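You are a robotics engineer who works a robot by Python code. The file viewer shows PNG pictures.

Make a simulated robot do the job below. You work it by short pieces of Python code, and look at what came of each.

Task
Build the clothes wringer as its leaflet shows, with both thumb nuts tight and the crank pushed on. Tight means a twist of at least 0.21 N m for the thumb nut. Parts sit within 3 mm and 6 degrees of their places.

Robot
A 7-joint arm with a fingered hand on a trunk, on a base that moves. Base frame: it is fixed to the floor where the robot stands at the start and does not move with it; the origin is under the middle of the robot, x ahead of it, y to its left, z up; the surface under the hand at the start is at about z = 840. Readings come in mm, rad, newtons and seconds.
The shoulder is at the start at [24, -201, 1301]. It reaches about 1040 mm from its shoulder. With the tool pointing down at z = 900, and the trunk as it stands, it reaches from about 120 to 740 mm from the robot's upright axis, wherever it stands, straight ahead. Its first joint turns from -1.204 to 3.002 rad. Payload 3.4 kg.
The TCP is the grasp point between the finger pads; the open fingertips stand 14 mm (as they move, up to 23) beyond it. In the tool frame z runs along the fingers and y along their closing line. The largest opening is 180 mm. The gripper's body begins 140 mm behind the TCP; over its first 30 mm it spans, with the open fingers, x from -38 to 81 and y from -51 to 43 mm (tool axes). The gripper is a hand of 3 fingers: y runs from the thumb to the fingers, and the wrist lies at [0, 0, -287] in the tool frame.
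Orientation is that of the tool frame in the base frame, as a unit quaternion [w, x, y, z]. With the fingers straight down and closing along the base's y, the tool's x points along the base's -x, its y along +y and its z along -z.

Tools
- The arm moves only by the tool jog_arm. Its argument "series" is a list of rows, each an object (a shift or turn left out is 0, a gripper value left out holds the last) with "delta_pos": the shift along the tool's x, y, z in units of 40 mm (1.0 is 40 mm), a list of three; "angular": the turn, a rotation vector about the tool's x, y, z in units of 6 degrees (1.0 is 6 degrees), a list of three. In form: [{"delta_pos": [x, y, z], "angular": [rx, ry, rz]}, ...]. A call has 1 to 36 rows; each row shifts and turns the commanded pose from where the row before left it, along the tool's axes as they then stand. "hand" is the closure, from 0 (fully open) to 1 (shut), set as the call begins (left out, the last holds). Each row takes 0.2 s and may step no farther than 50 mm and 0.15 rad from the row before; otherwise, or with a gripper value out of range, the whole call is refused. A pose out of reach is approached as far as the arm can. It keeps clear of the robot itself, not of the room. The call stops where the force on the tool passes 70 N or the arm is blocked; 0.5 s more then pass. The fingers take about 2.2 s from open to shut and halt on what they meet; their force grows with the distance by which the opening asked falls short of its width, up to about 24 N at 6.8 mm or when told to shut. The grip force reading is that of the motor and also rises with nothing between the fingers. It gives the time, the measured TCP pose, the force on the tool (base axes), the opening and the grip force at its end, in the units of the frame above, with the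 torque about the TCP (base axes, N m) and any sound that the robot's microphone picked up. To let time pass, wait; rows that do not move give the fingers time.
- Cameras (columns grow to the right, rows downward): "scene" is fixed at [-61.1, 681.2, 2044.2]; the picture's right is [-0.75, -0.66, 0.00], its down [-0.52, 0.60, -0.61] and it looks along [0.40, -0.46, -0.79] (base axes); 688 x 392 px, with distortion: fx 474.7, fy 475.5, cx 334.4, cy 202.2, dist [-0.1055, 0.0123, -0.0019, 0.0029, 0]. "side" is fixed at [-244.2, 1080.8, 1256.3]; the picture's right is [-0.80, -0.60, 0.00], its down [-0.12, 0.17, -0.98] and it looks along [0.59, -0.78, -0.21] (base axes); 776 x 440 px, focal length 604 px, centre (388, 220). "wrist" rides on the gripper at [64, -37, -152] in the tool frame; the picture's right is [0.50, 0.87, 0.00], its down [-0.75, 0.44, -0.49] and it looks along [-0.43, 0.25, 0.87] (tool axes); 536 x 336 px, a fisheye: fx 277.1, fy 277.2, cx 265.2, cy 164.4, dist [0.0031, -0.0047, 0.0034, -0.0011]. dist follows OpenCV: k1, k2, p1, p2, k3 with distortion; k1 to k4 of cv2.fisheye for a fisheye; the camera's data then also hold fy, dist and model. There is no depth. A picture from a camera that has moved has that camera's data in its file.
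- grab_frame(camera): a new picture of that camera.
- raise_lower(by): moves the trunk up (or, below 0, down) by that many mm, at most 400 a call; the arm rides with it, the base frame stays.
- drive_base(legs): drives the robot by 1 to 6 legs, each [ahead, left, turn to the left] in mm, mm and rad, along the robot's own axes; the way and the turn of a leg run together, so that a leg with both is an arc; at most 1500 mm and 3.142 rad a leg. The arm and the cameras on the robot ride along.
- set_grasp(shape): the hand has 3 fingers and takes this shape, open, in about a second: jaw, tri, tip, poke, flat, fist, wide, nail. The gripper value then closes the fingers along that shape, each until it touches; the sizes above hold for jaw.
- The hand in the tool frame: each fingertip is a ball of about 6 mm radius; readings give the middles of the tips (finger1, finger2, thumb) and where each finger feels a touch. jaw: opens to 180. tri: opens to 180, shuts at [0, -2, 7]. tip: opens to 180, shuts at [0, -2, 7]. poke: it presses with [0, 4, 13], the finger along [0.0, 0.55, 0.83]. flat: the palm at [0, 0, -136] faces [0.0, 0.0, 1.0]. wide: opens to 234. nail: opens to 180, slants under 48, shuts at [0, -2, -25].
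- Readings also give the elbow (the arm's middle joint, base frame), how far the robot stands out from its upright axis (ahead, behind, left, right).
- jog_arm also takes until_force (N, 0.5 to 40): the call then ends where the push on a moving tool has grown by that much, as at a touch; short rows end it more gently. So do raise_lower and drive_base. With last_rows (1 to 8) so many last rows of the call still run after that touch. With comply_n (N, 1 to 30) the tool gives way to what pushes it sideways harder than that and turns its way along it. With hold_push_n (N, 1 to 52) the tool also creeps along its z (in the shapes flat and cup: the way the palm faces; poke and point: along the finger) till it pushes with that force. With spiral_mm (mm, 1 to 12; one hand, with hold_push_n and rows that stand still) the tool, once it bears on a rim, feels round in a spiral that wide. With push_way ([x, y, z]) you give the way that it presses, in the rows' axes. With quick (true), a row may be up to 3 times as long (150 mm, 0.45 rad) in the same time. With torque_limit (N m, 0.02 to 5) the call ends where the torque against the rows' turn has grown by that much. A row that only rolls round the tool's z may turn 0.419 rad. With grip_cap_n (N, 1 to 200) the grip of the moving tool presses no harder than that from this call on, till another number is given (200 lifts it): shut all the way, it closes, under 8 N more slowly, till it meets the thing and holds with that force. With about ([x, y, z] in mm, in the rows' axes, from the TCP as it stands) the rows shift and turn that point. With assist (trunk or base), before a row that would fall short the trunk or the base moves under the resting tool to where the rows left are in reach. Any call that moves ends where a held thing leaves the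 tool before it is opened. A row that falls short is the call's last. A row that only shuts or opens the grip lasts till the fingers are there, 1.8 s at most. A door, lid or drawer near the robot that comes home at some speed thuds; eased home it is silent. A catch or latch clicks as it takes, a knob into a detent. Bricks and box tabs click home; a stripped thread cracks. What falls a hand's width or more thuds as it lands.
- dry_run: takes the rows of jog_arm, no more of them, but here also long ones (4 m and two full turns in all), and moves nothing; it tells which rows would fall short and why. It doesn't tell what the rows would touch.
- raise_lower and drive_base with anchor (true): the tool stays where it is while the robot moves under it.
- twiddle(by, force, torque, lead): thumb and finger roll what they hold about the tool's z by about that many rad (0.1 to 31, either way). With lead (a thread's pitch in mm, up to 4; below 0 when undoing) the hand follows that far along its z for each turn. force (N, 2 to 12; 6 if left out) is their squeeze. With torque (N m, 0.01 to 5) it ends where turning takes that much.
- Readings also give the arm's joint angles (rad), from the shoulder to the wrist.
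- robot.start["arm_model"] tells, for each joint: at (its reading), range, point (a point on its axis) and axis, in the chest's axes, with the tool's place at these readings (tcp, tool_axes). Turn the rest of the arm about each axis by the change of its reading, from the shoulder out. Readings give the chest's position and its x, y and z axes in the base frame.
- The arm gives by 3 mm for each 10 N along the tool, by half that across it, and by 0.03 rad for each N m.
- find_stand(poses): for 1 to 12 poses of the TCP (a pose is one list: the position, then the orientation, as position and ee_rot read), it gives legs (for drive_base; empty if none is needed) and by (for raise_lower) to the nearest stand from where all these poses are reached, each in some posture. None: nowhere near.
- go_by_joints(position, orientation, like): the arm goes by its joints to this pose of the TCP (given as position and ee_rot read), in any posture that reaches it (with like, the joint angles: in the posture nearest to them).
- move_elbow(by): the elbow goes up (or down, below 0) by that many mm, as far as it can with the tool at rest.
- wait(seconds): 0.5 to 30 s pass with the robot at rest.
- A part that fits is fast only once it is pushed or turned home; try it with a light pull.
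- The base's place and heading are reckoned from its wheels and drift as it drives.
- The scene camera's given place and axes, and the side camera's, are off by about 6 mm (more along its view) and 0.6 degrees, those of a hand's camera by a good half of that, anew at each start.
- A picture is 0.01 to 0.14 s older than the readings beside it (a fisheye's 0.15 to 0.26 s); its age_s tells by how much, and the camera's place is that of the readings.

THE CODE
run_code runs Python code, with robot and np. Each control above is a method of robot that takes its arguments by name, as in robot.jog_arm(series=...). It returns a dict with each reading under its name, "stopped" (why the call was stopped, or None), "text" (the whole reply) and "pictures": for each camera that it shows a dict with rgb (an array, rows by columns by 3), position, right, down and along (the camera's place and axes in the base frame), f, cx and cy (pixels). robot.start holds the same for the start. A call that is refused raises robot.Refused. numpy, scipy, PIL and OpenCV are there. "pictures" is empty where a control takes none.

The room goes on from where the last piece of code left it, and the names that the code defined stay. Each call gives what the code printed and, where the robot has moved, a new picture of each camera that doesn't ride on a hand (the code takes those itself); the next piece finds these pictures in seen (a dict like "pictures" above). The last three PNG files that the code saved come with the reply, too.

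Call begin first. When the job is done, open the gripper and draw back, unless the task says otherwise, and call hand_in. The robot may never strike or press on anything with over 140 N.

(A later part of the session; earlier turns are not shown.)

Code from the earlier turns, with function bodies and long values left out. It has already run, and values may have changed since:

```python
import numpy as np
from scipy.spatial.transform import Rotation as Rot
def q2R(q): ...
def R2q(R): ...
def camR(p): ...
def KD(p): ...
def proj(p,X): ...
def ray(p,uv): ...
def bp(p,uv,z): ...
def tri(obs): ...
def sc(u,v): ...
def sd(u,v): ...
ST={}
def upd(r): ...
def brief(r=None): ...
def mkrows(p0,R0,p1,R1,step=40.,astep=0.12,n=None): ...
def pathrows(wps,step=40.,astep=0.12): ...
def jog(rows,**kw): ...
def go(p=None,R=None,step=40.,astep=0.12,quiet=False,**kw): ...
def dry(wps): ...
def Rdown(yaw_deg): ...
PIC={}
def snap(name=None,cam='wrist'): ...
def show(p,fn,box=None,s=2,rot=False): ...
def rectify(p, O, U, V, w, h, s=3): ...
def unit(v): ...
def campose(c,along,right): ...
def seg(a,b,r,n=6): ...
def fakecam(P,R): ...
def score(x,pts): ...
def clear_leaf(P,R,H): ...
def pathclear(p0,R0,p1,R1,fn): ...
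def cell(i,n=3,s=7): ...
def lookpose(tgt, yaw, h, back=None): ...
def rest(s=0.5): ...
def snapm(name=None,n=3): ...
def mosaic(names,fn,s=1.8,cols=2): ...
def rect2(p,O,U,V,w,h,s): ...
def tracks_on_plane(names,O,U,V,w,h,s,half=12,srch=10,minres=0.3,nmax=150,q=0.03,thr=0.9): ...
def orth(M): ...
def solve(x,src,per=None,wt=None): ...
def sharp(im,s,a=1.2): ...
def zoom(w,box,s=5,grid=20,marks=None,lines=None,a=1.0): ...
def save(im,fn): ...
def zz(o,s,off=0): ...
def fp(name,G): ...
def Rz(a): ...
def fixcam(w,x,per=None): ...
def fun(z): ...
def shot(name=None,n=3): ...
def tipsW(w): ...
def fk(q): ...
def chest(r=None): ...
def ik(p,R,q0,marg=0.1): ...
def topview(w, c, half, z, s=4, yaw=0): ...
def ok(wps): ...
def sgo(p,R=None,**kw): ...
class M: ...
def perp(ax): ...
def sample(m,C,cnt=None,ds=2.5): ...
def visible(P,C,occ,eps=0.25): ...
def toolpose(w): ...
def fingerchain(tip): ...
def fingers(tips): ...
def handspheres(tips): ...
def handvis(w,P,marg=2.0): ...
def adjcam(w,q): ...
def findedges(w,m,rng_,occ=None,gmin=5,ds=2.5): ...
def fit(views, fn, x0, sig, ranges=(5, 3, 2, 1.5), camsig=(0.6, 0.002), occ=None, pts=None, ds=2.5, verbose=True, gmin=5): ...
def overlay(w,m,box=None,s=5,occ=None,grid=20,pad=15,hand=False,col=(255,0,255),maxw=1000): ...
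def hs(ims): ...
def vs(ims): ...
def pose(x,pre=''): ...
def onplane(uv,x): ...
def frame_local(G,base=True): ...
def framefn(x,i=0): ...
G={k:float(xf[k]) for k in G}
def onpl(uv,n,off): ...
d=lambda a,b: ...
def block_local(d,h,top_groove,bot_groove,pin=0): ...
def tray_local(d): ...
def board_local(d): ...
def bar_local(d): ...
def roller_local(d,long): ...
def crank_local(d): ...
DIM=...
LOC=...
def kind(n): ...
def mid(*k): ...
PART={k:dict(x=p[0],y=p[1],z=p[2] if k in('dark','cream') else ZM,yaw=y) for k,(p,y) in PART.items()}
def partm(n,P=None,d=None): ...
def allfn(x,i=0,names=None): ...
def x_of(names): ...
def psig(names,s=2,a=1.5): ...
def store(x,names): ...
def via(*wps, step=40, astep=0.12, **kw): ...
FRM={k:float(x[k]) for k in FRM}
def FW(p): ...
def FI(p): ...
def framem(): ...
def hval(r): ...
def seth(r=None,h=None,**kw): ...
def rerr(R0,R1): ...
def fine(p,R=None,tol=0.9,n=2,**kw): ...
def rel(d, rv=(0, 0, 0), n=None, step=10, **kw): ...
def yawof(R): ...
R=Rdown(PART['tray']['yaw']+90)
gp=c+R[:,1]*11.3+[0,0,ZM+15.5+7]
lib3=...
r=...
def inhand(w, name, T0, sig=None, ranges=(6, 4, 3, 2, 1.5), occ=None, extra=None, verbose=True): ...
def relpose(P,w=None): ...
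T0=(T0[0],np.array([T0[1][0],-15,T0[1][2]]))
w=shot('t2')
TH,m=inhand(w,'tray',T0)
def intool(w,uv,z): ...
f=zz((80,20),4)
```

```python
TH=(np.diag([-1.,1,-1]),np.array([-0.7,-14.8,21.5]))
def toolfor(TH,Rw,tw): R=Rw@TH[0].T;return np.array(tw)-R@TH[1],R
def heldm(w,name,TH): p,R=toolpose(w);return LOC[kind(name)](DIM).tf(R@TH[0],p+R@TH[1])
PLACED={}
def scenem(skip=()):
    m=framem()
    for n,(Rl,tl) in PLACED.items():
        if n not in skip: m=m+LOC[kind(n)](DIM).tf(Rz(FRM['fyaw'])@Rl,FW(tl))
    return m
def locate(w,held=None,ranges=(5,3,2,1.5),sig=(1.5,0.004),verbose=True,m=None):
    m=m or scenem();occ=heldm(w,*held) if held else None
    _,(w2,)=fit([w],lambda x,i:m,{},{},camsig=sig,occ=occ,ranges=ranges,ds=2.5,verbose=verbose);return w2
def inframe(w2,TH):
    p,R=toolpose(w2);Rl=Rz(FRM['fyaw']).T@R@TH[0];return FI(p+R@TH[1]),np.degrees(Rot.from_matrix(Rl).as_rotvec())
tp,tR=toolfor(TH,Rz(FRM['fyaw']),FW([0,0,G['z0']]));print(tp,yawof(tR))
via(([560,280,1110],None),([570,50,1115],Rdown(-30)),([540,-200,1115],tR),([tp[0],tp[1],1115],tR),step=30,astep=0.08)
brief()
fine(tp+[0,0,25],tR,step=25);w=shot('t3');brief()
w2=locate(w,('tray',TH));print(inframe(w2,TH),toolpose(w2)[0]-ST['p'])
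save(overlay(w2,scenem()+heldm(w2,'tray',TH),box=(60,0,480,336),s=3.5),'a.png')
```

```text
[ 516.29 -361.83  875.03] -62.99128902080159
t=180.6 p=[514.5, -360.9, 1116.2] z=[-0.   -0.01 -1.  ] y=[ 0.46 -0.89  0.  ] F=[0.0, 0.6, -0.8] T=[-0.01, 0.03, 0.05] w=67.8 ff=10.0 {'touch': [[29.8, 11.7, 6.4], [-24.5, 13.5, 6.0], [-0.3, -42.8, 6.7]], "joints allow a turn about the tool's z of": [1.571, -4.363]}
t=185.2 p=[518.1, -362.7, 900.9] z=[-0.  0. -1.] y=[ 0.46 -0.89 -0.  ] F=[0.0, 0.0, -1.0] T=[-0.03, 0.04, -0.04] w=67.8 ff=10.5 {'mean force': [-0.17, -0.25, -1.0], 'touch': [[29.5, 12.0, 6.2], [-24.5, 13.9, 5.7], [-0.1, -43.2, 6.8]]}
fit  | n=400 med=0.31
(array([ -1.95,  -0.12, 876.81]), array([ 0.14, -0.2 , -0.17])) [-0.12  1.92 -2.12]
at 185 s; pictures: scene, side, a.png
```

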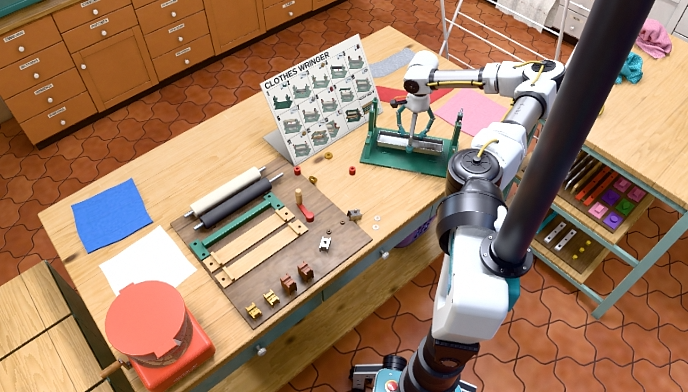

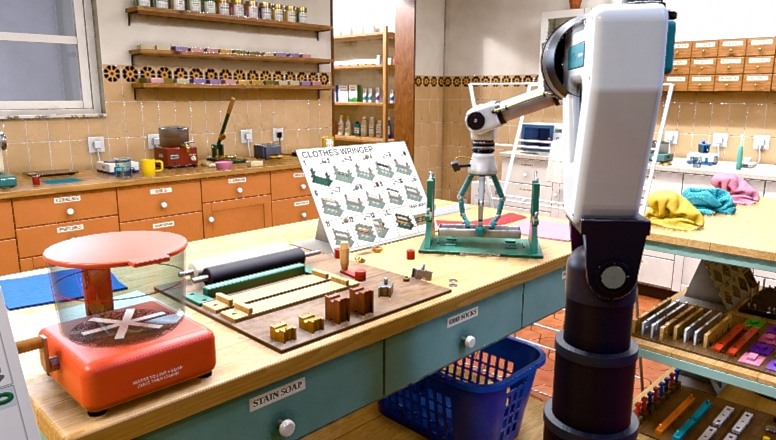

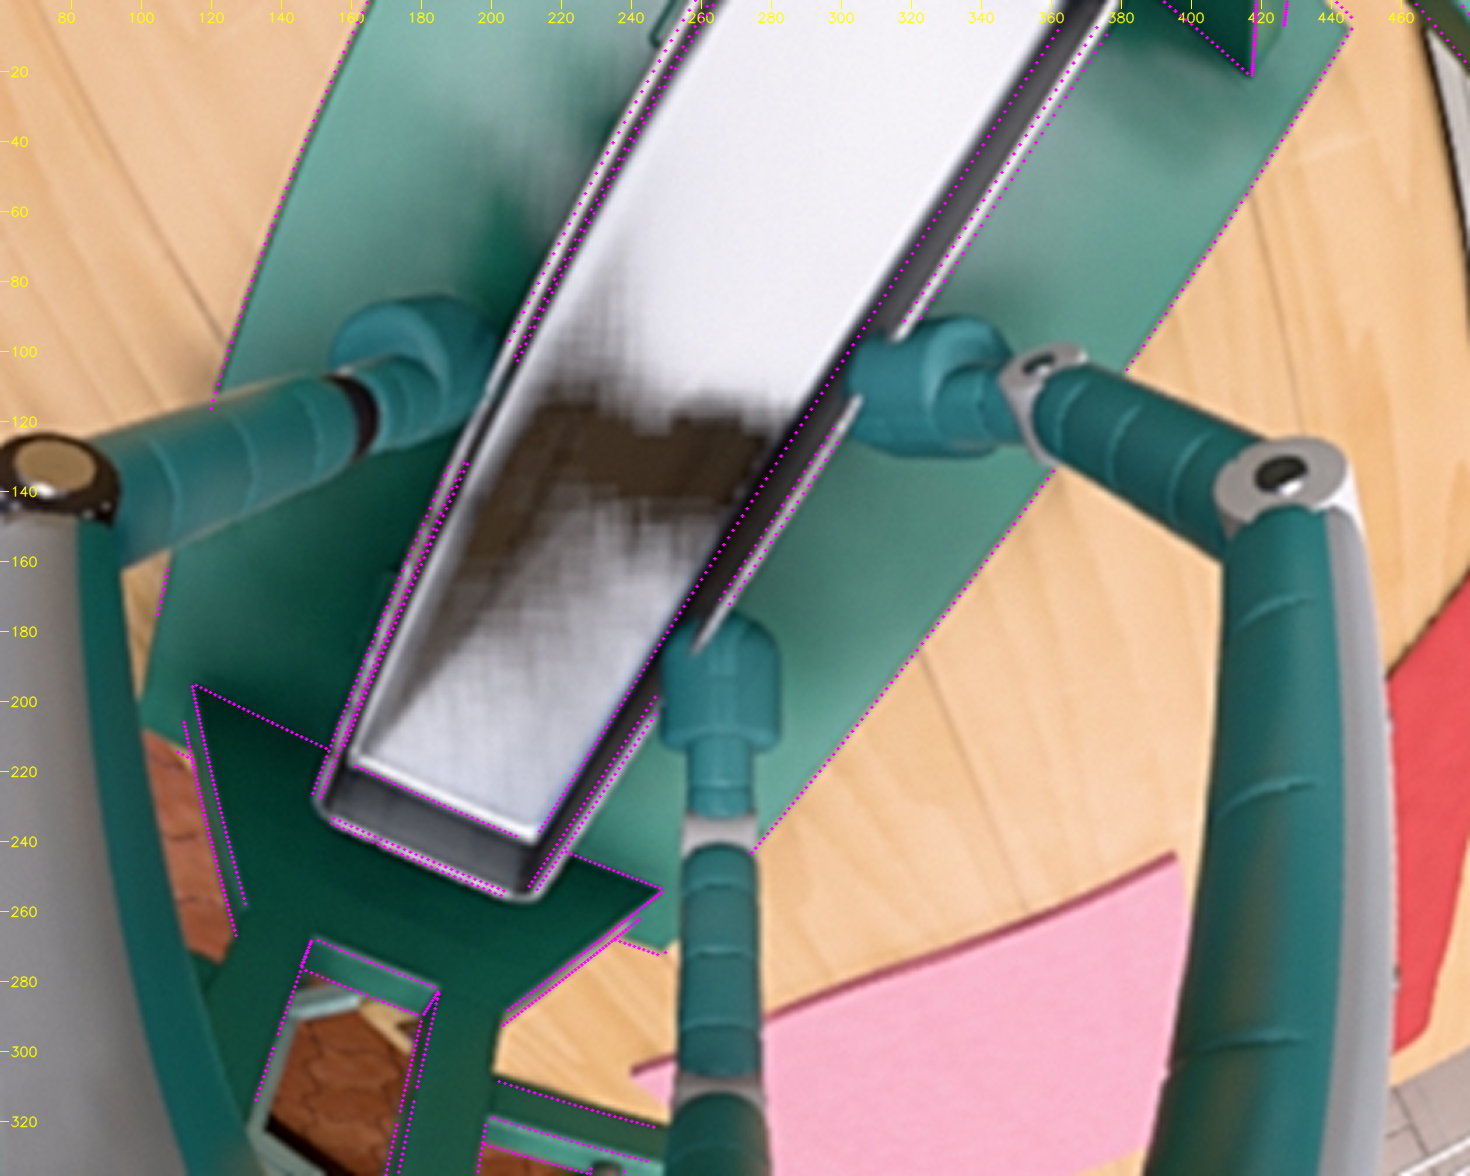

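```python
def FD(d): return Rz(FRM['fyaw'])@np.array(d,float)
rel(FD([1.5,0,-14]));brief()
r=rel([0,0,-18],step=2,until_force=3);brief();rest();brief()
w=shot('t4');w2=locate(w,('tray',TH));print(inframe(w2,TH),toolpose(w2)[0]-ST['p'])
save(overlay(w2,scenem()+heldm(w2,'tray',TH),box=(60,0,480,336),s=3),'a.png')
```

```text
t=186.1 p=[514.7, -363.0, 886.2] z=[-0.  0. -1.] y=[ 0.46 -0.89 -0.  ] F=[0.3, 0.7, -1.7] T=[-0.01, -0.01, 0.01] w=67.8 ff=9.8 {'touch': [[28.9, 11.4, 5.7], [-24.0, 12.9, 6.3], [-0.5, -43.6, 7.0]], "joints allow a turn about the tool's z of": [1.571, -4.363]}
t=188.1 p=[515.4, -363.2, 876.1] z=[ 0.    0.01 -1.  ] y=[ 0.46 -0.89 -0.01] F=[-0.6, 0.6, -0.4] T=[0.08, -0.08, 0.0] w=67.7 ff=9.6 STOP:stopped in row 7: the force on the tool changed by as much as was asked; the commanded pose now lies on the row's line, as far along as the tool got {'touch': [[28.9, 13.1, 5.3], [-23.8, 13.6, 6.2], [0.2, -42.9, 6.6]], "joints allow a turn about the tool's z of": [1.571, -4.363], 'stopped in row 7': "the force on the tool changed by as much as was asked; the commanded pose now lies on the row's line, as far along as the tool got"}
t=188.6 p=[515.4, -363.3, 876.2] z=[ 0.    0.01 -1.  ] y=[ 0.46 -0.89 -0.  ] F=[-0.1, 0.9, -1.7] T=[0.04, -0.1, -0.02] w=67.8 ff=9.7 {'mean force': [-0.49, 0.66, -0.62], 'touch': [[29.3, 13.6, 6.0], [-24.3, 13.0, 5.6], [-0.1, -43.2, 6.7]]}
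fit  | n=281 med=0.34
(array([ -0.97,   0.56, 854.16]), array([ 0.17, -0.05, -0.17])) [ 1.96  1.56 -0.07]
at 189 s; pictures: scene, side, a.png
```

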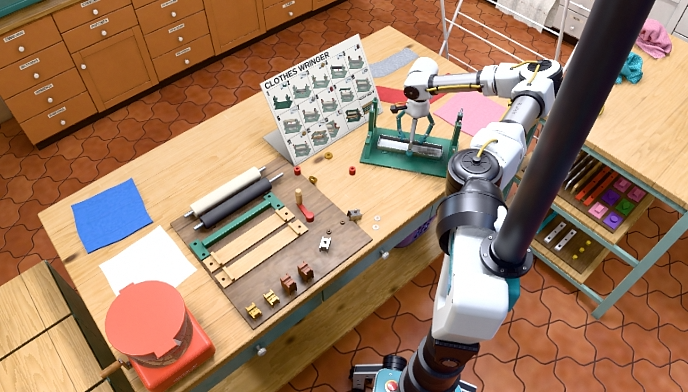

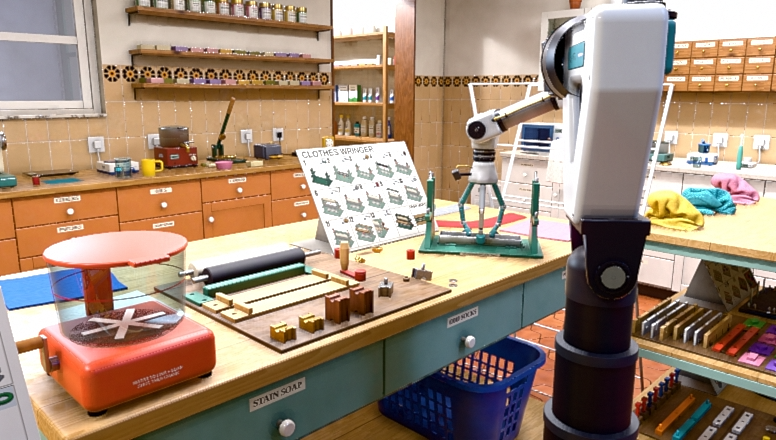

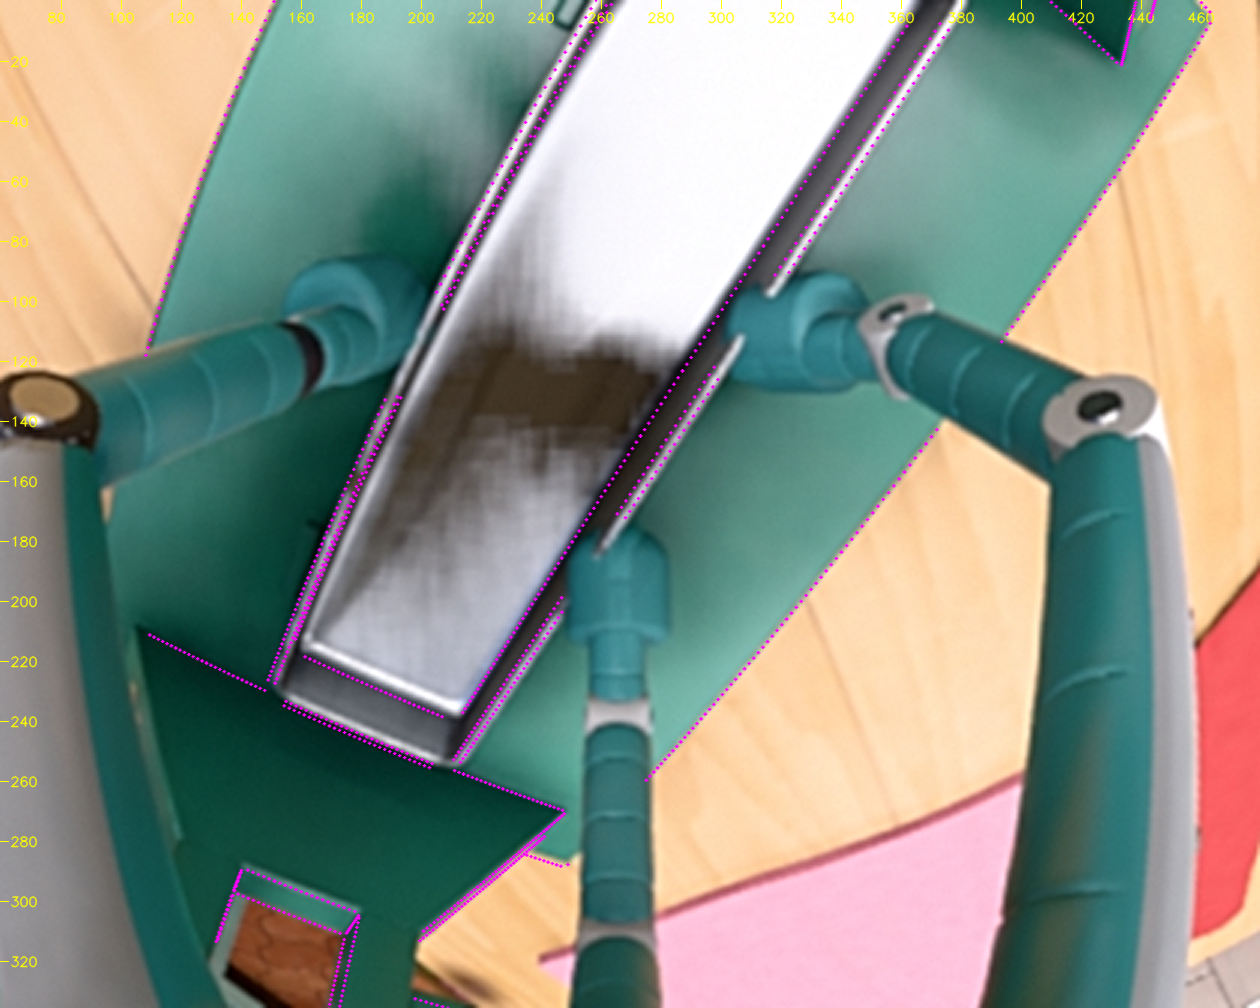

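```python
rel(FD([1.6,-0.3,0.5]));rest();brief()
r=rel([0,0,-5],step=1,until_force=3);rest();brief()
w=shot('t5');w2=locate(w,('tray',TH));print(inframe(w2,TH),toolpose(w2)[0]-ST['p'])
save(overlay(w2,scenem()+heldm(w2,'tray',TH),box=(60,0,480,336),s=3),'a.png')
```

```text
t=190.2 p=[512.6, -363.6, 877.4] z=[-0.  0. -1.] y=[ 0.45 -0.89 -0.  ] F=[0.7, 0.5, -1.3] T=[-0.01, -0.02, 0.0] w=67.7 ff=9.4 {'mean force': [0.1, -0.3, -0.98], 'touch': [[29.5, 12.7, 6.2], [-24.2, 12.9, 5.6], [-0.3, -42.9, 7.5]]}
t=192.5 p=[514.8, -362.8, 874.1] z=[-0.  0. -1.] y=[ 0.45 -0.89 -0.  ] F=[-0.6, -0.3, -0.5] T=[0.02, 0.0, 0.0] w=67.7 ff=9.7 {'mean force': [0.12, 0.33, -0.72], 'touch': [[28.4, 12.5, 6.6], [-24.4, 13.1, 6.4], [0.1, -43.6, 7.2]]}
fit  | n=274 med=0.35
(array([  2.2 ,   0.68, 851.82]), array([-0.05, -0.47, -0.16])) [-0.03 -0.49 -0.37]
at 193 s; pictures: scene, side, a.png
```

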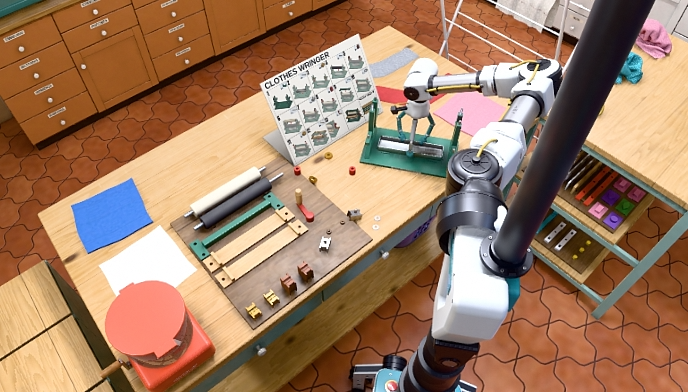

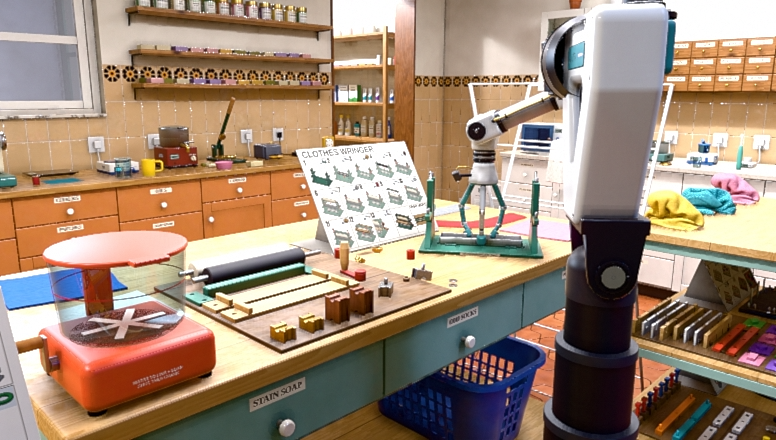

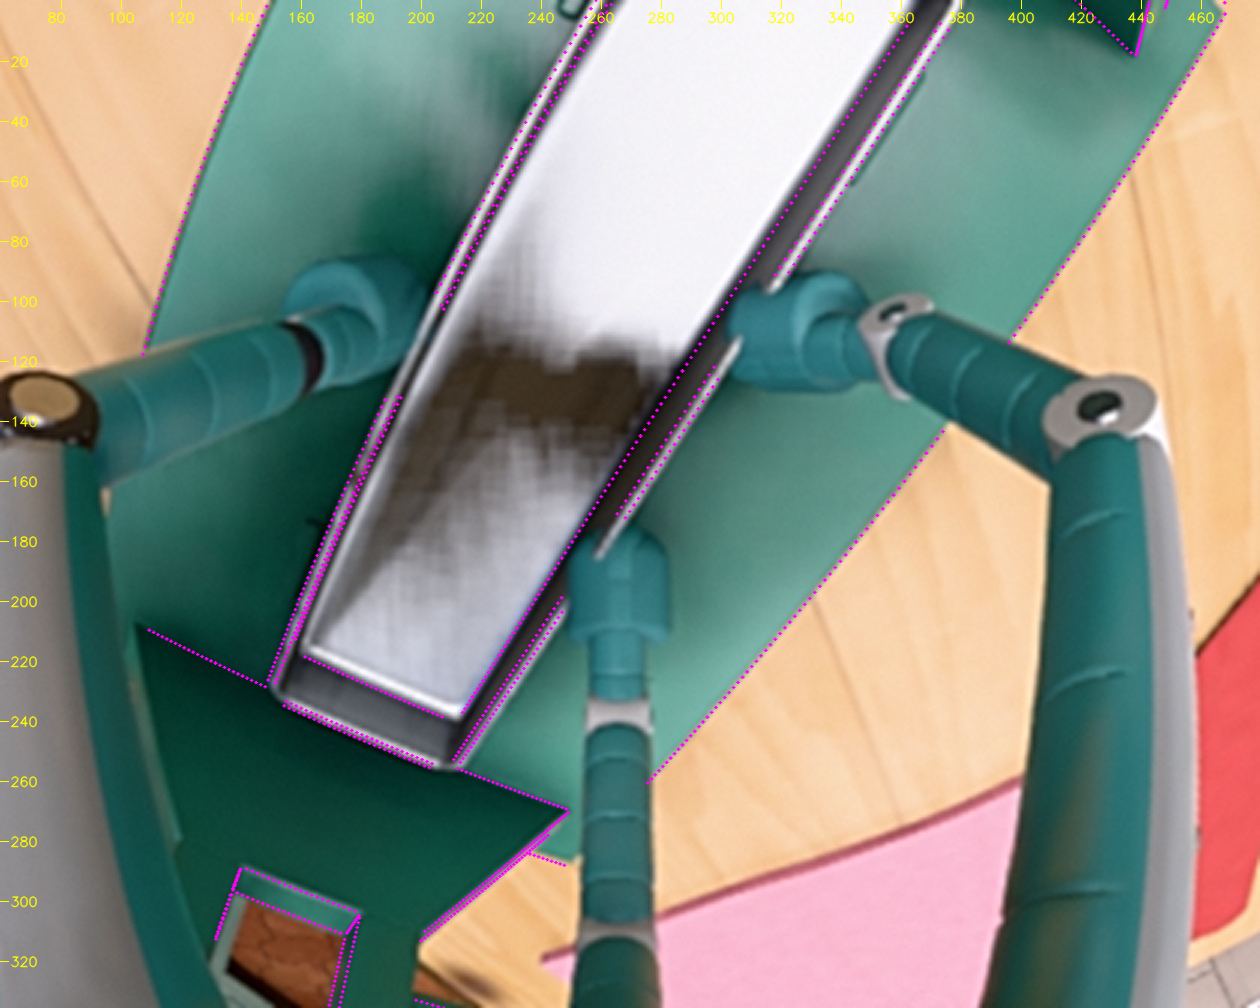

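```python
print(r['stopped'])
seth(62);rel([0,0,60],step=20);seth(h=0)
w=shot('t6')
sgo(FW([0,0,1000]),Rdown(-3));w1=shot('t7')
PLACED['tray']=(np.eye(3),np.array([0,0,G['z0']]))
def check(name,views,sig=None,ranges=(4,3,2,1.5),base=None):
    Rl,tl=PLACED[name];rest_=scenem(skip=(name,))
    ws=[locate(w,m=scenem(),verbose=False) for w in views]
    def T(x): return Rot.from_rotvec(np.radians([x['a'],x['b'],x['c']])).as_matrix()@Rl,np.array([x['x'],x['y'],x['z']])
    def fn(x,i):
        R_,t_=T(x);return LOC[kind(name)](DIM).tf(Rz(FRM['fyaw'])@R_,FW(t_))
    x,_=fit(ws,fn,dict(x=tl[0],y=tl[1],z=tl[2],a=0,b=0,c=0),sig or dict(x=2,y=2,z=3,a=2,b=2,c=2),ranges=ranges,camsig=None,occ=rest_,ds=2)
    return x,ws,fn(x,0),rest_
x,ws,m,o=check('tray',[w,w1])
save(vs([zoom(ws[1],(60,40,480,230),4),overlay(ws[1],m+o,box=(60,40,480,230),s=4)]),'a.png')
```

```text
stopped in row 5: the force on the tool changed by as much as was asked; the commanded pose now lies on the row's line, as far along as the tool got
fit x=-0.52(0.16) y=-0.65(0.05) z=853.82(0.16) a=-2.36(0.19) b=-0.19(0.17) c=0.26(0.04) | n=1225 med=0.28
at 202 s; pictures: scene, side, a.png
```

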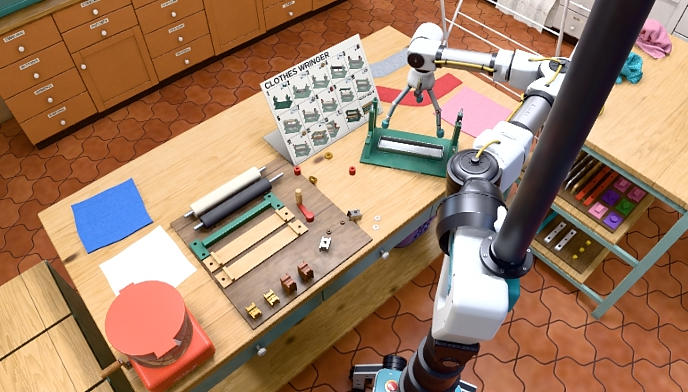

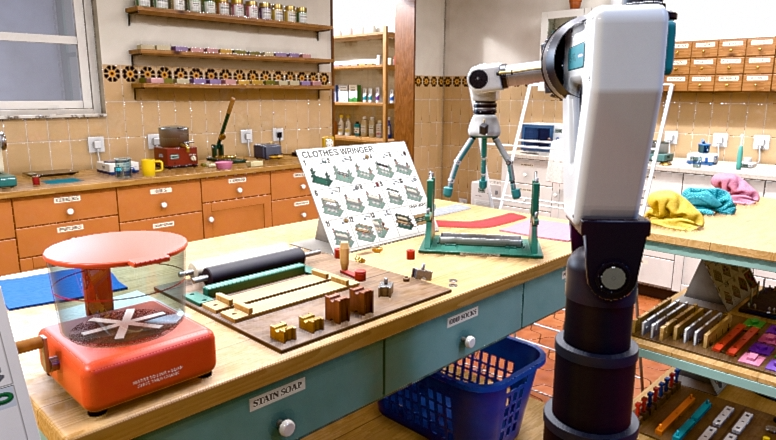

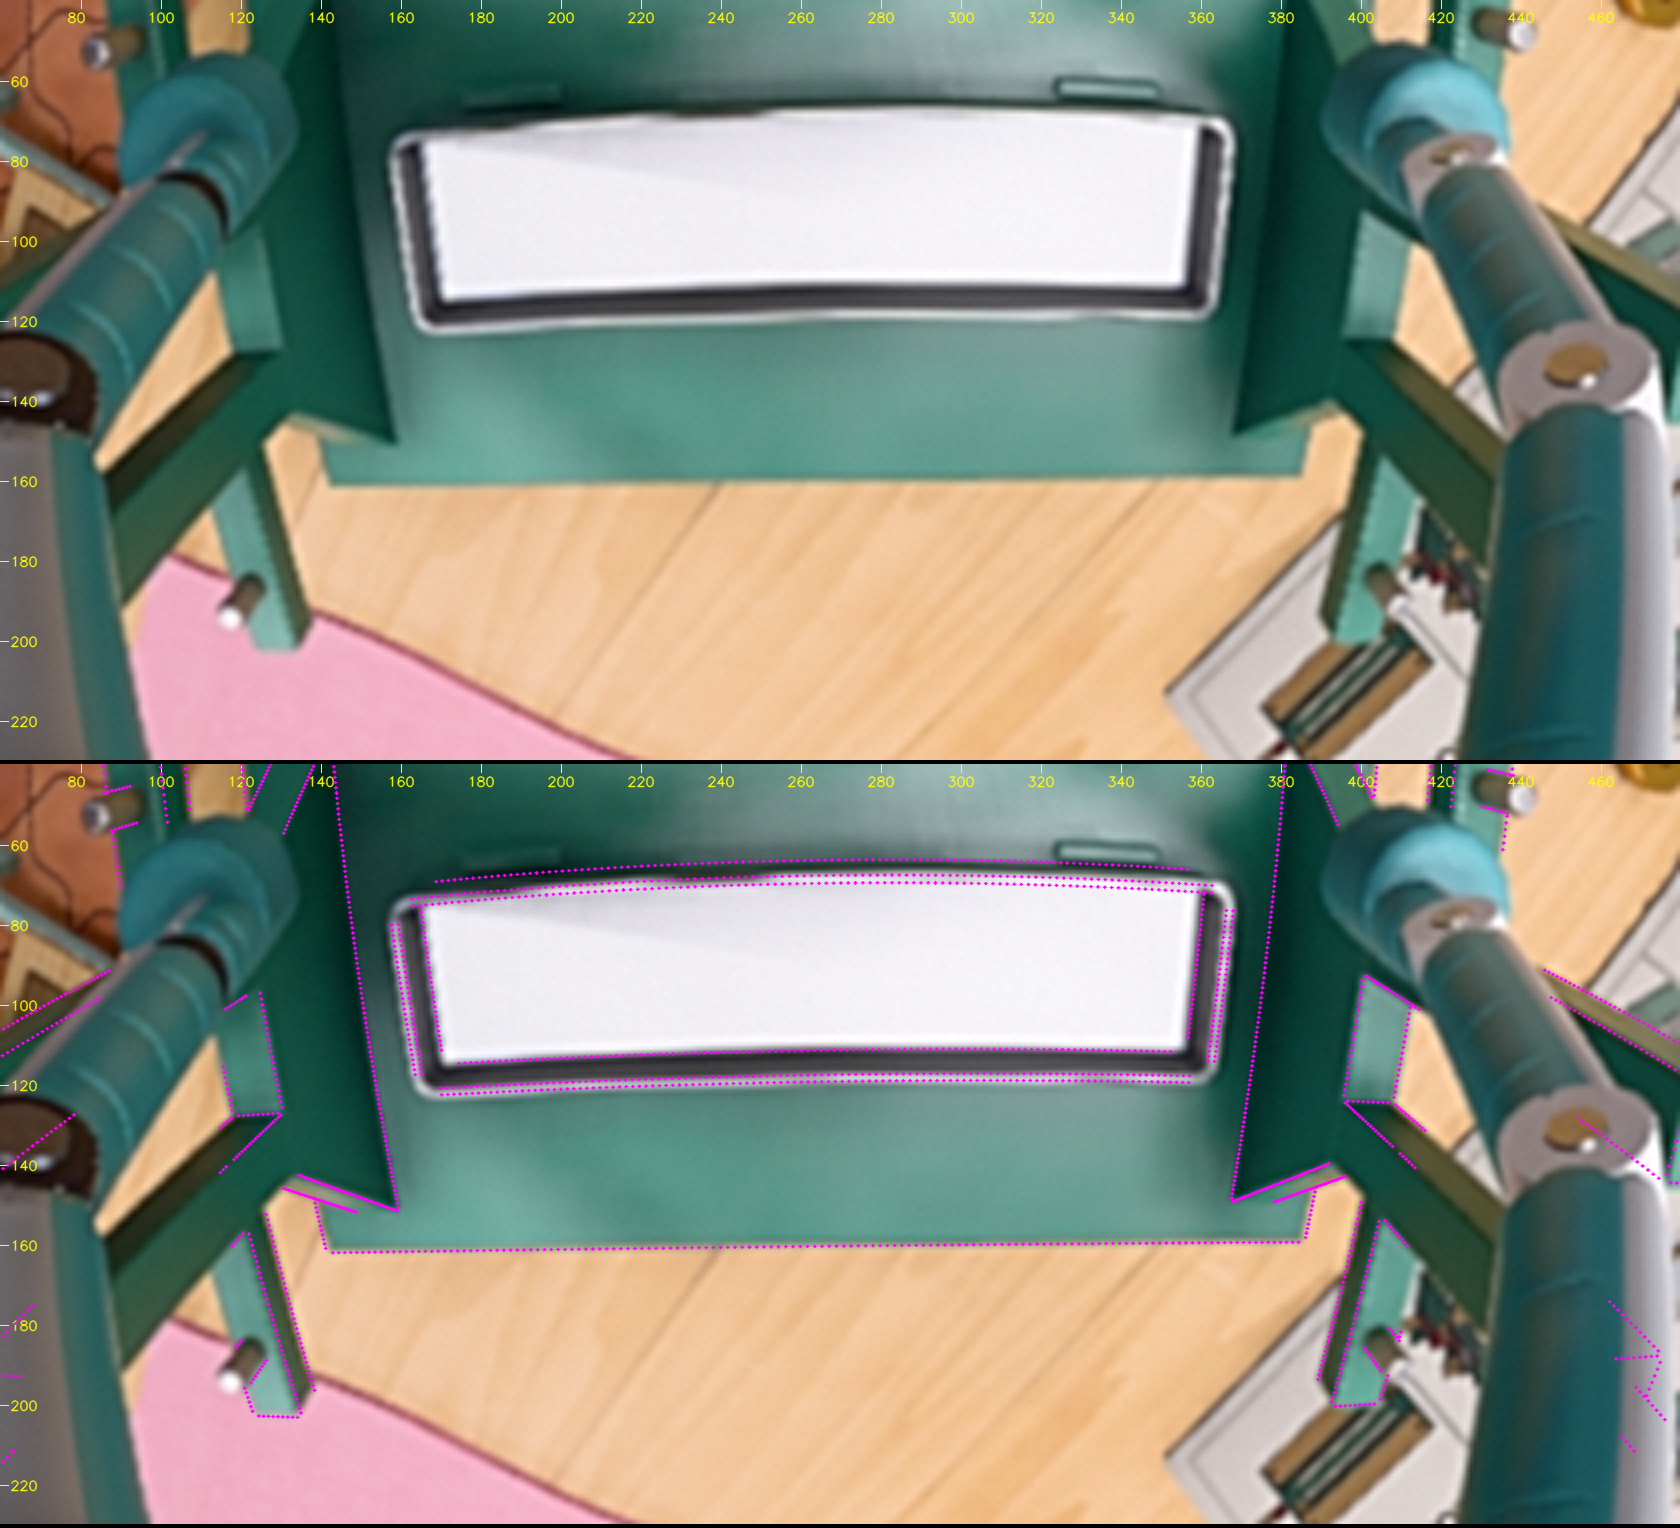

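```python
lib3=lib3.replace("""k=b+v*a+np.array([v[1],-v[0]])*h
""","""k=b+v*a+np.array([v[1],-v[0]])*h
        if z>-3: k=np.array([np.interp(r,[3,15,24.5,33,51,96],[51,58,63.5,68,74,77]),np.interp(r,[3,15,24.5,33,51,96],[-68,-70,-72,-74,-78,-80])])
""");open('lib3.py','w').write(lib3);exec(lib3)
sgo(FW([0,0,1085]),Rdown(-3));sgo(FW([20,0,1085]),Rdown(87));w3=shot('t8')
sgo(FW([-20,0,1085]),Rdown(-93));w4=shot('t9')
x,ws,m,o=check('tray',[w,w1,w3,w4])
save(hs([zoom(ws[2],(190,20,340,220),6),zoom(ws[3],(190,20,340,220),6)]),'a.png')
```

```text
fit x=-0.00(0.09) y=-0.81(0.05) z=853.75(0.14) a=-3.32(0.17) b=0.26(0.12) c=0.41(0.03) | n=2450 med=0.36
at 213 s; pictures: scene, side, a.png
```

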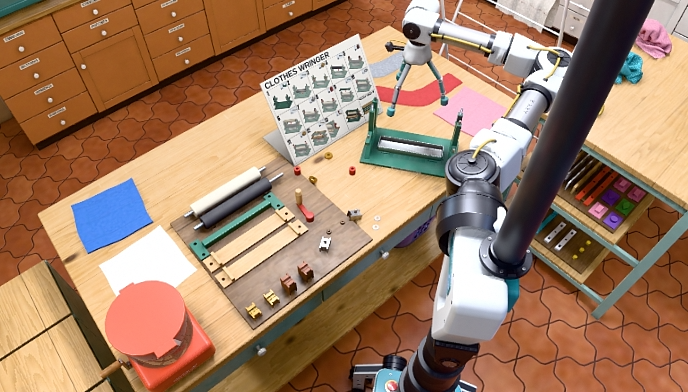

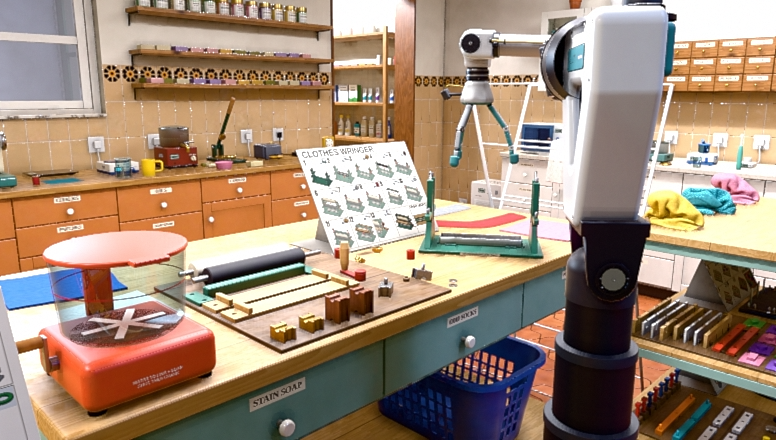

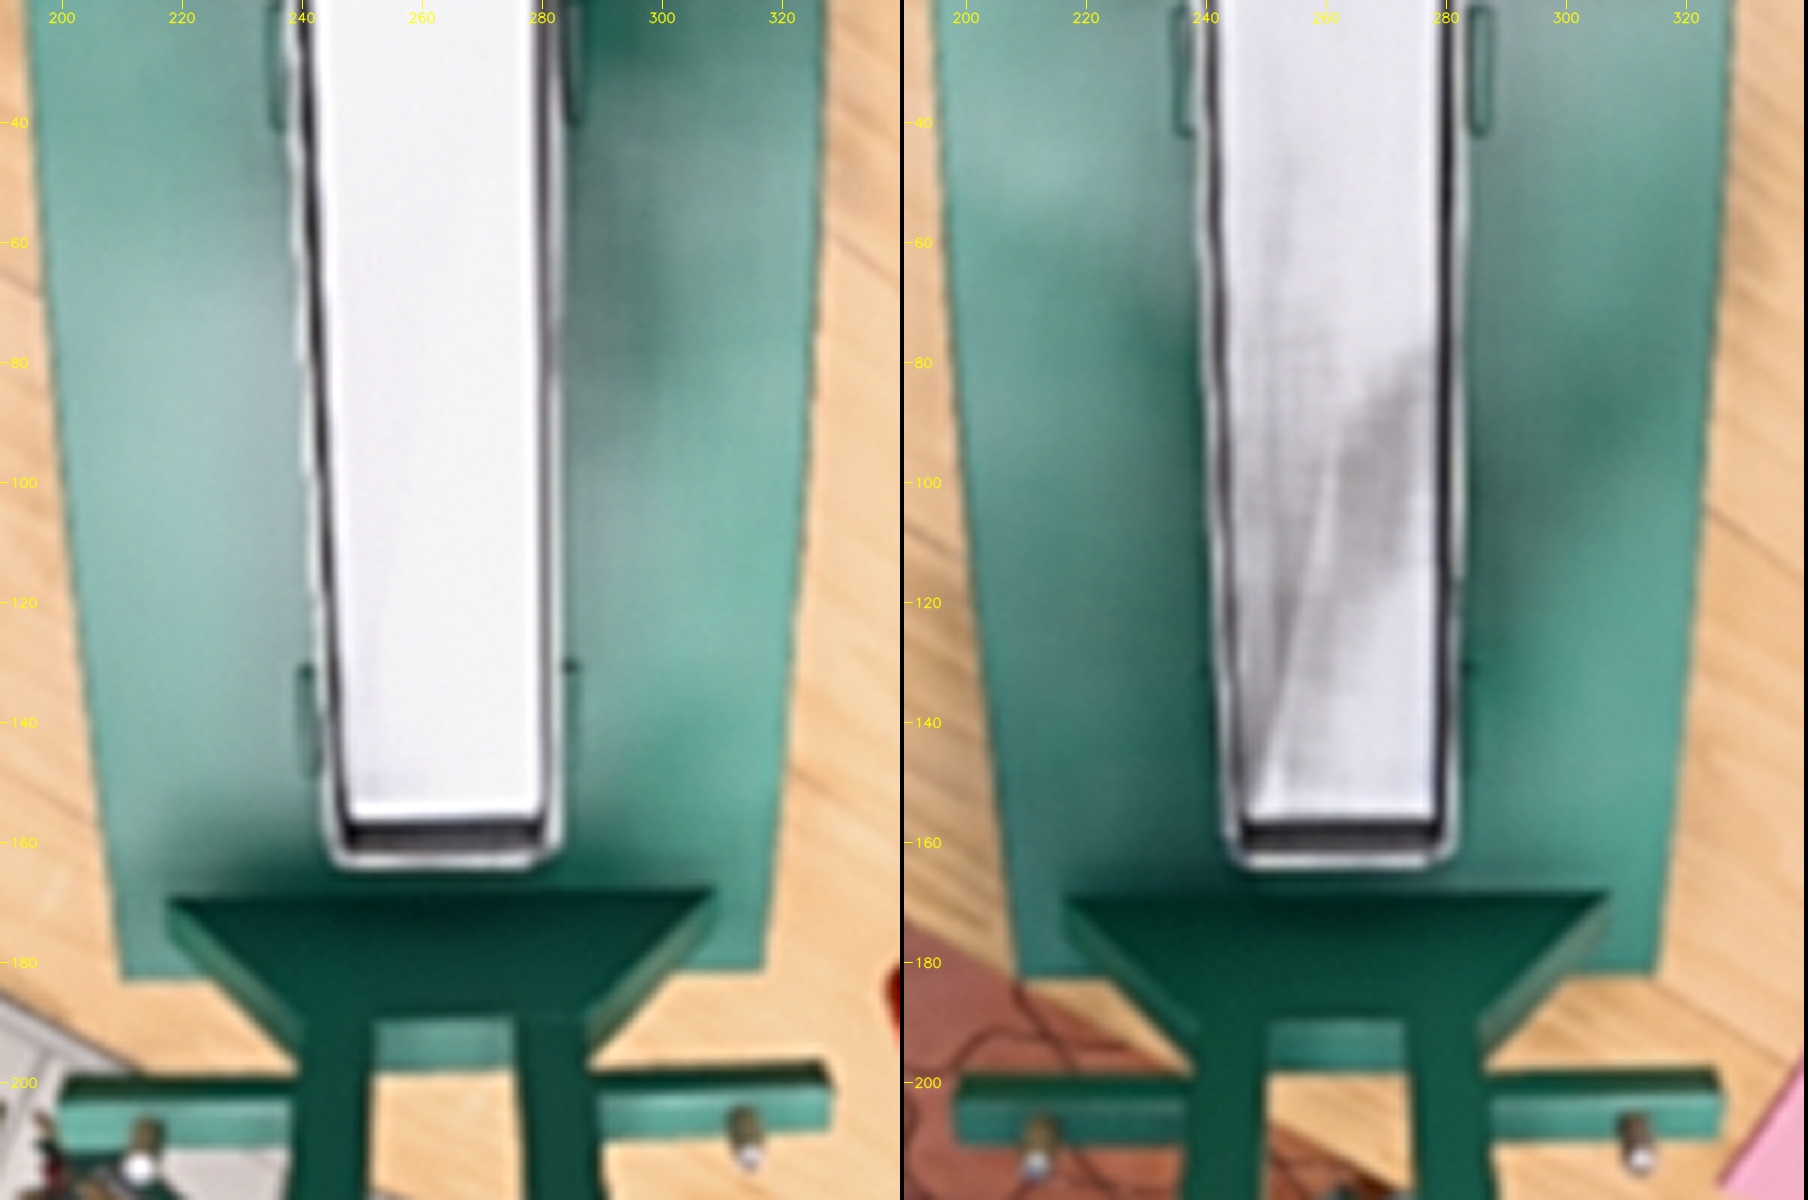

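```python
PLACED['tray']=(np.eye(3),np.array([0,-0.3,G['z0']]))
def tomat(yaw=60):
    via(([ST['p'][0],ST['p'][1],max(1105,ST['p'][2])],None),([560,-200,1110],Rdown(20)),([580,150,1090],Rdown(yaw)))
def toframe(R,p,z=1115,step=35):
    via(([ST['p'][0]*.5+290,ST['p'][1],1060],None),([580,100,z],None),([560,-170,z],R),([p[0],p[1],z],R),step=step,astep=0.1)
MATP=['brass1','brass2','brown1','brown2','board1','board2','bar','crank','dark','cream']
def matm(skip=()):
    m=M()
    for n in MATP:
        if n not in skip: m=m+partm(n)
    return m
def approach(gp,R,name,h=35,r0=None):
    # go above the grasp pose, look, and return the correction that the picture asks for
    fine(gp+[0,0,h],R);w=shot('a_'+name)
    m=partm(name);o=matm((name,))
    _,(w2,)=fit([w],lambda x,i:m+o,{},{},camsig=(1.5,0.003),ds=2)
    x,_=fit([w2],lambda x,i:partm(name,x),PART[name],dict(x=1.5,y=1.5,yaw=2),camsig=None,occ=o,ds=1.5,ranges=(3,2,1.5))
    p,Rt=toolpose(w2);d=gp+[x['x']-PART[name]['x'],x['y']-PART[name]['y'],0]-p
    print('way',d,'turn',np.degrees(rerr(Rt,R)));PART[name]=x
    return d,rerr(Rt,R),w2
tomat(82)
def blockgrip(name,zc,off=9,flip=180):
    P=PART[name];R=Rdown(P['yaw']-flip);return np.array([P['x'],P['y'],P['z']+zc+7])+R[:,1]*off,R
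gp,R=blockgrip('brass1',10.5)
via(([520,380,990],R));seth(31.5)
d,e,w2=approach(gp,R,'brass1')
r=rel(d,e,step=8,until_force=3);brief()
r=jog([{}]*10,hand=1.0,grip_cap_n=10);brief();print(r['fingertips'])
w=shot('b1');save(hs([overlay(w2,matm(),box=(160,40,380,240),s=4),zoom(w,(160,40,380,240),4,marks=tipsW(w))]),'a.png')
```

```text
fit  | n=1520 med=0.20
fit x=468.71(0.09) y=418.77(0.09) yaw=262.31(0.31) | n=193 med=0.32
way [  1.06   1.87 -35.44] turn [-0.06 -0.16 -0.08]
t=229.6 p=[470.7, 427.5, 867.8] z=[ 0.  0. -1.] y=[0.12 0.99 0.  ] F=[0.0, 0.0, -0.5] T=[0.0, 0.02, 0.0] w=49.8 ff=0.1 {"joints allow a turn about the tool's z of": [2.793, -3.491]}
t=232.6 p=[469.9, 428.0, 865.5] z=[ 0.  0. -1.] y=[0.12 0.99 0.  ] F=[0.9, 0.7, -1.1] T=[0.01, -0.03, 0.01] w=29.8 ff=9.7 {'mean force': [0.1, -0.01, 0.12], 'touch': [[6.9, 3.0, 5.6], [-9.1, 2.6, 5.4], [-0.7, -23.3, 6.6]], "joints allow a turn about the tool's z of": [2.793, -3.491]}
[[7.4, 6.9, 4.8], [-9.2, 5.3, 5.2], [-0.1, -27.7, 6.9]]
at 233 s; pictures: scene, side, a.png
```

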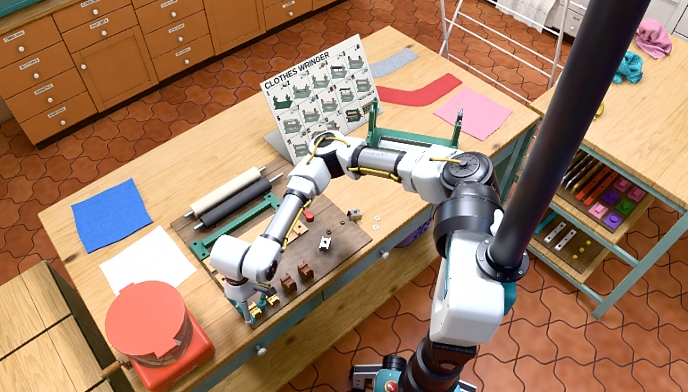

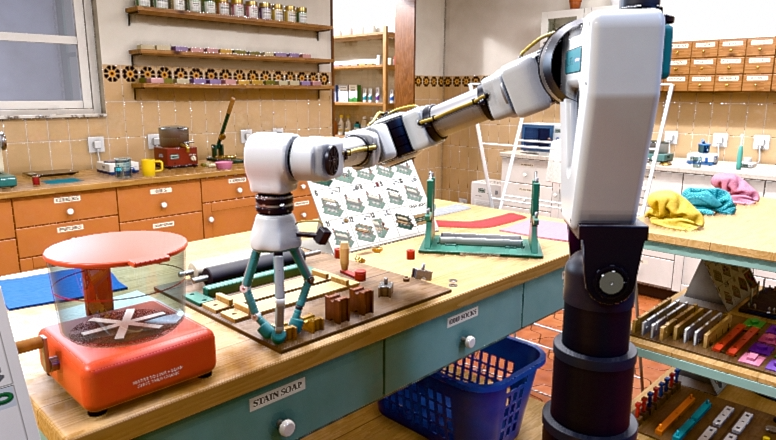

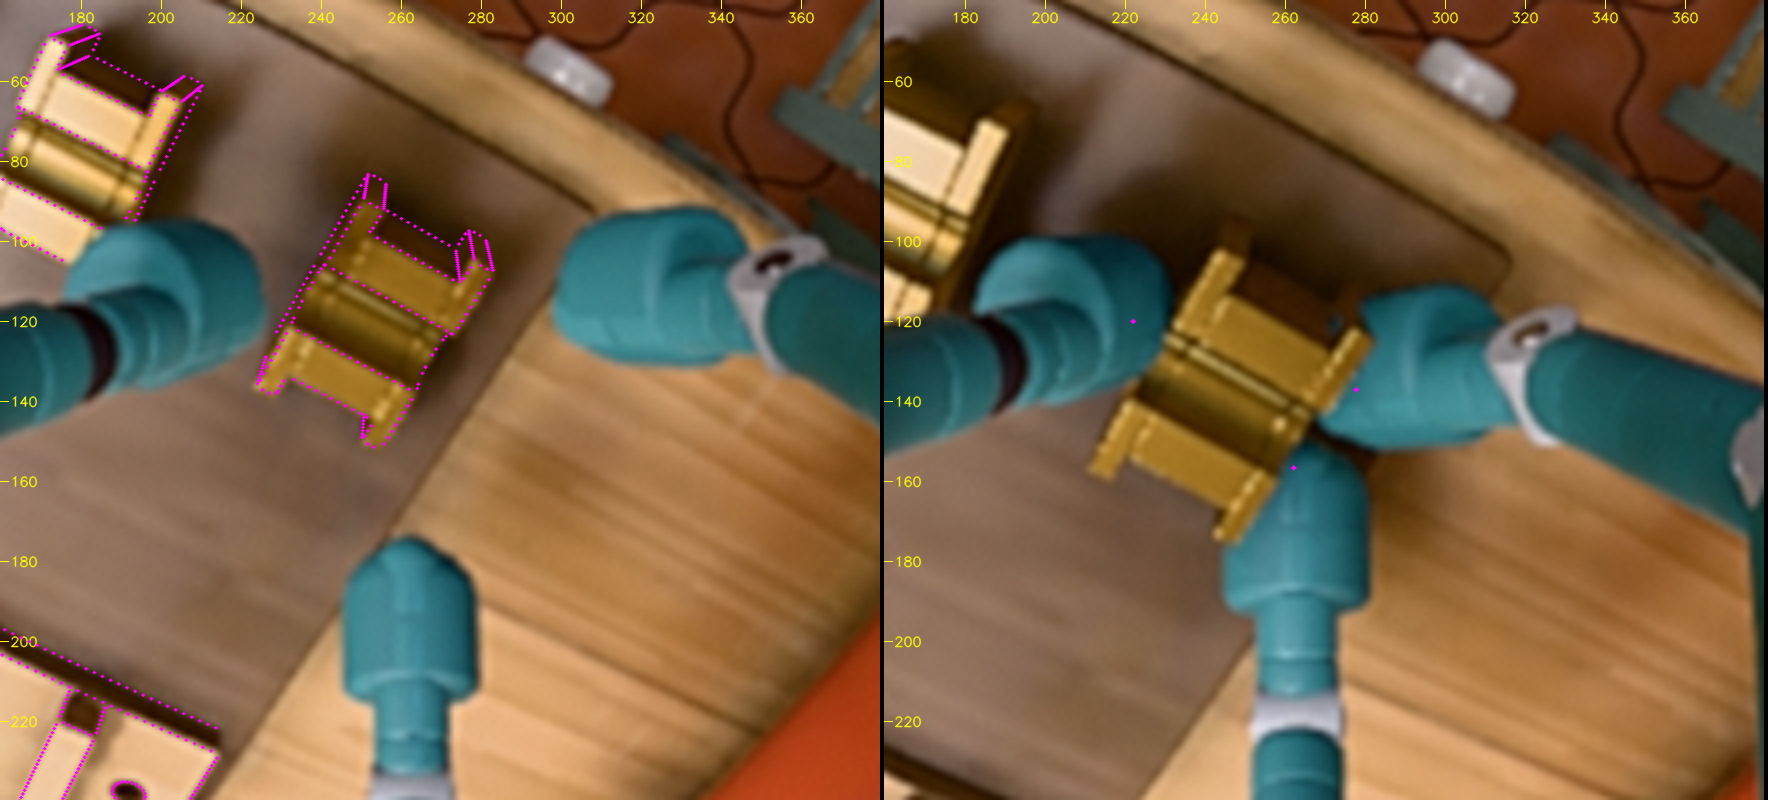

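```python
T0=relpose(PART['brass1'],w);T0=(T0[0],np.array([T0[1][0],-10.2,T0[1][2]]));print(T0)
TH,m=inhand(w,'brass',T0,sig=dict(x=2,y=2,z=1,a=.5,b=.5,c=3),ranges=(4,3,2,1.5));print(TH[1])
rel([0,0,16],step=8);rel([0,0,60],step=20);w=shot('b2');brief();MATP.remove('brass1')
TH,m=inhand(w,'brass',TH,sig=dict(x=2,y=2,z=.7,a=3,b=3,c=3),ranges=(3,2,1.5));print(TH[1]);a=overlay(w,m,s=7)
def blocktarget(side,z): return Rz(FRM['fyaw']),FW([side*G['px'],0,z])
tp,tR=toolfor(TH,*blocktarget(-1,G['zl']+8));print(tp,yawof(tR))
toframe(tR,tp);fine(tp,tR);w=shot('b3');brief()
TH,m=inhand(w,'brass',TH,sig=dict(x=1,y=1,z=.5,a=2,b=2,c=2),ranges=(3,2,1.5));print(TH[1])
w2=locate(w,('brass',TH));print(inframe(w2,TH),toolpose(w2)[0]-ST['p'])
save(hs([a,overlay(w2,scenem()+heldm(w2,'brass',TH),box=(100,0,440,260),s=4)]),'a.png')
```

```text
(array([[ 0.01, -1.  , -0.  ],
       [-1.  , -0.01,  0.01],
       [-0.01,  0.  , -1.  ]]), array([  0.53, -10.2 ,  15.54]))
fit x=-0.46(0.42) y=-0.53(0.23) z=-0.04(0.80) a=-0.06(0.48) b=0.00(0.47) c=1.52(0.41) | n=75 med=0.30
[  0.08 -10.73  15.49]
t=235.7 p=[469.9, 427.8, 941.4] z=[ 0.    0.01 -1.  ] y=[0.12 0.99 0.01] F=[-0.7, 1.0, -1.1] T=[-0.02, -0.01, -0.01] w=29.9 ff=9.9 {'mean force': [-0.03, 0.17, -1.01], 'touch': [[7.5, 2.1, 6.2], [-8.6, 2.7, 4.7], [0.6, -24.1, 7.1]]}
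fit x=-0.36(0.28) y=0.55(0.19) z=0.15(0.60) a=-1.71(0.59) b=0.10(0.73) c=0.24(0.38) | n=100 med=0.24
[ -0.28 -10.19  15.64]
[ 640.96 -280.81 1075.3 ] 29.332539805499405
t=244.7 p=[640.9, -281.6, 1074.7] z=[-0.02 -0.01 -1.  ] y=[ 0.87  0.49 -0.02] F=[-0.3, 0.5, -1.0] T=[-0.01, 0.0, -0.02] w=29.6 ff=9.8 {'mean force': [0.11, 0.02, -1.94], 'touch': [[6.8, 2.1, 6.4], [-9.5, 1.4, 4.6], [-0.4, -22.9, 7.2]]}
fit x=-0.12(0.29) y=0.16(0.24) z=0.17(0.45) a=0.10(0.75) b=0.04(0.72) c=-0.40(0.34) | n=92 med=0.40
[ -0.4  -10.03  15.81]
fit  | n=956 med=0.35
(array([-138.95,    0.55, 1059.35]), array([-0.17, -0.06,  0.17])) [0.97 0.67 0.64]
at 245 s; pictures: scene, side
```

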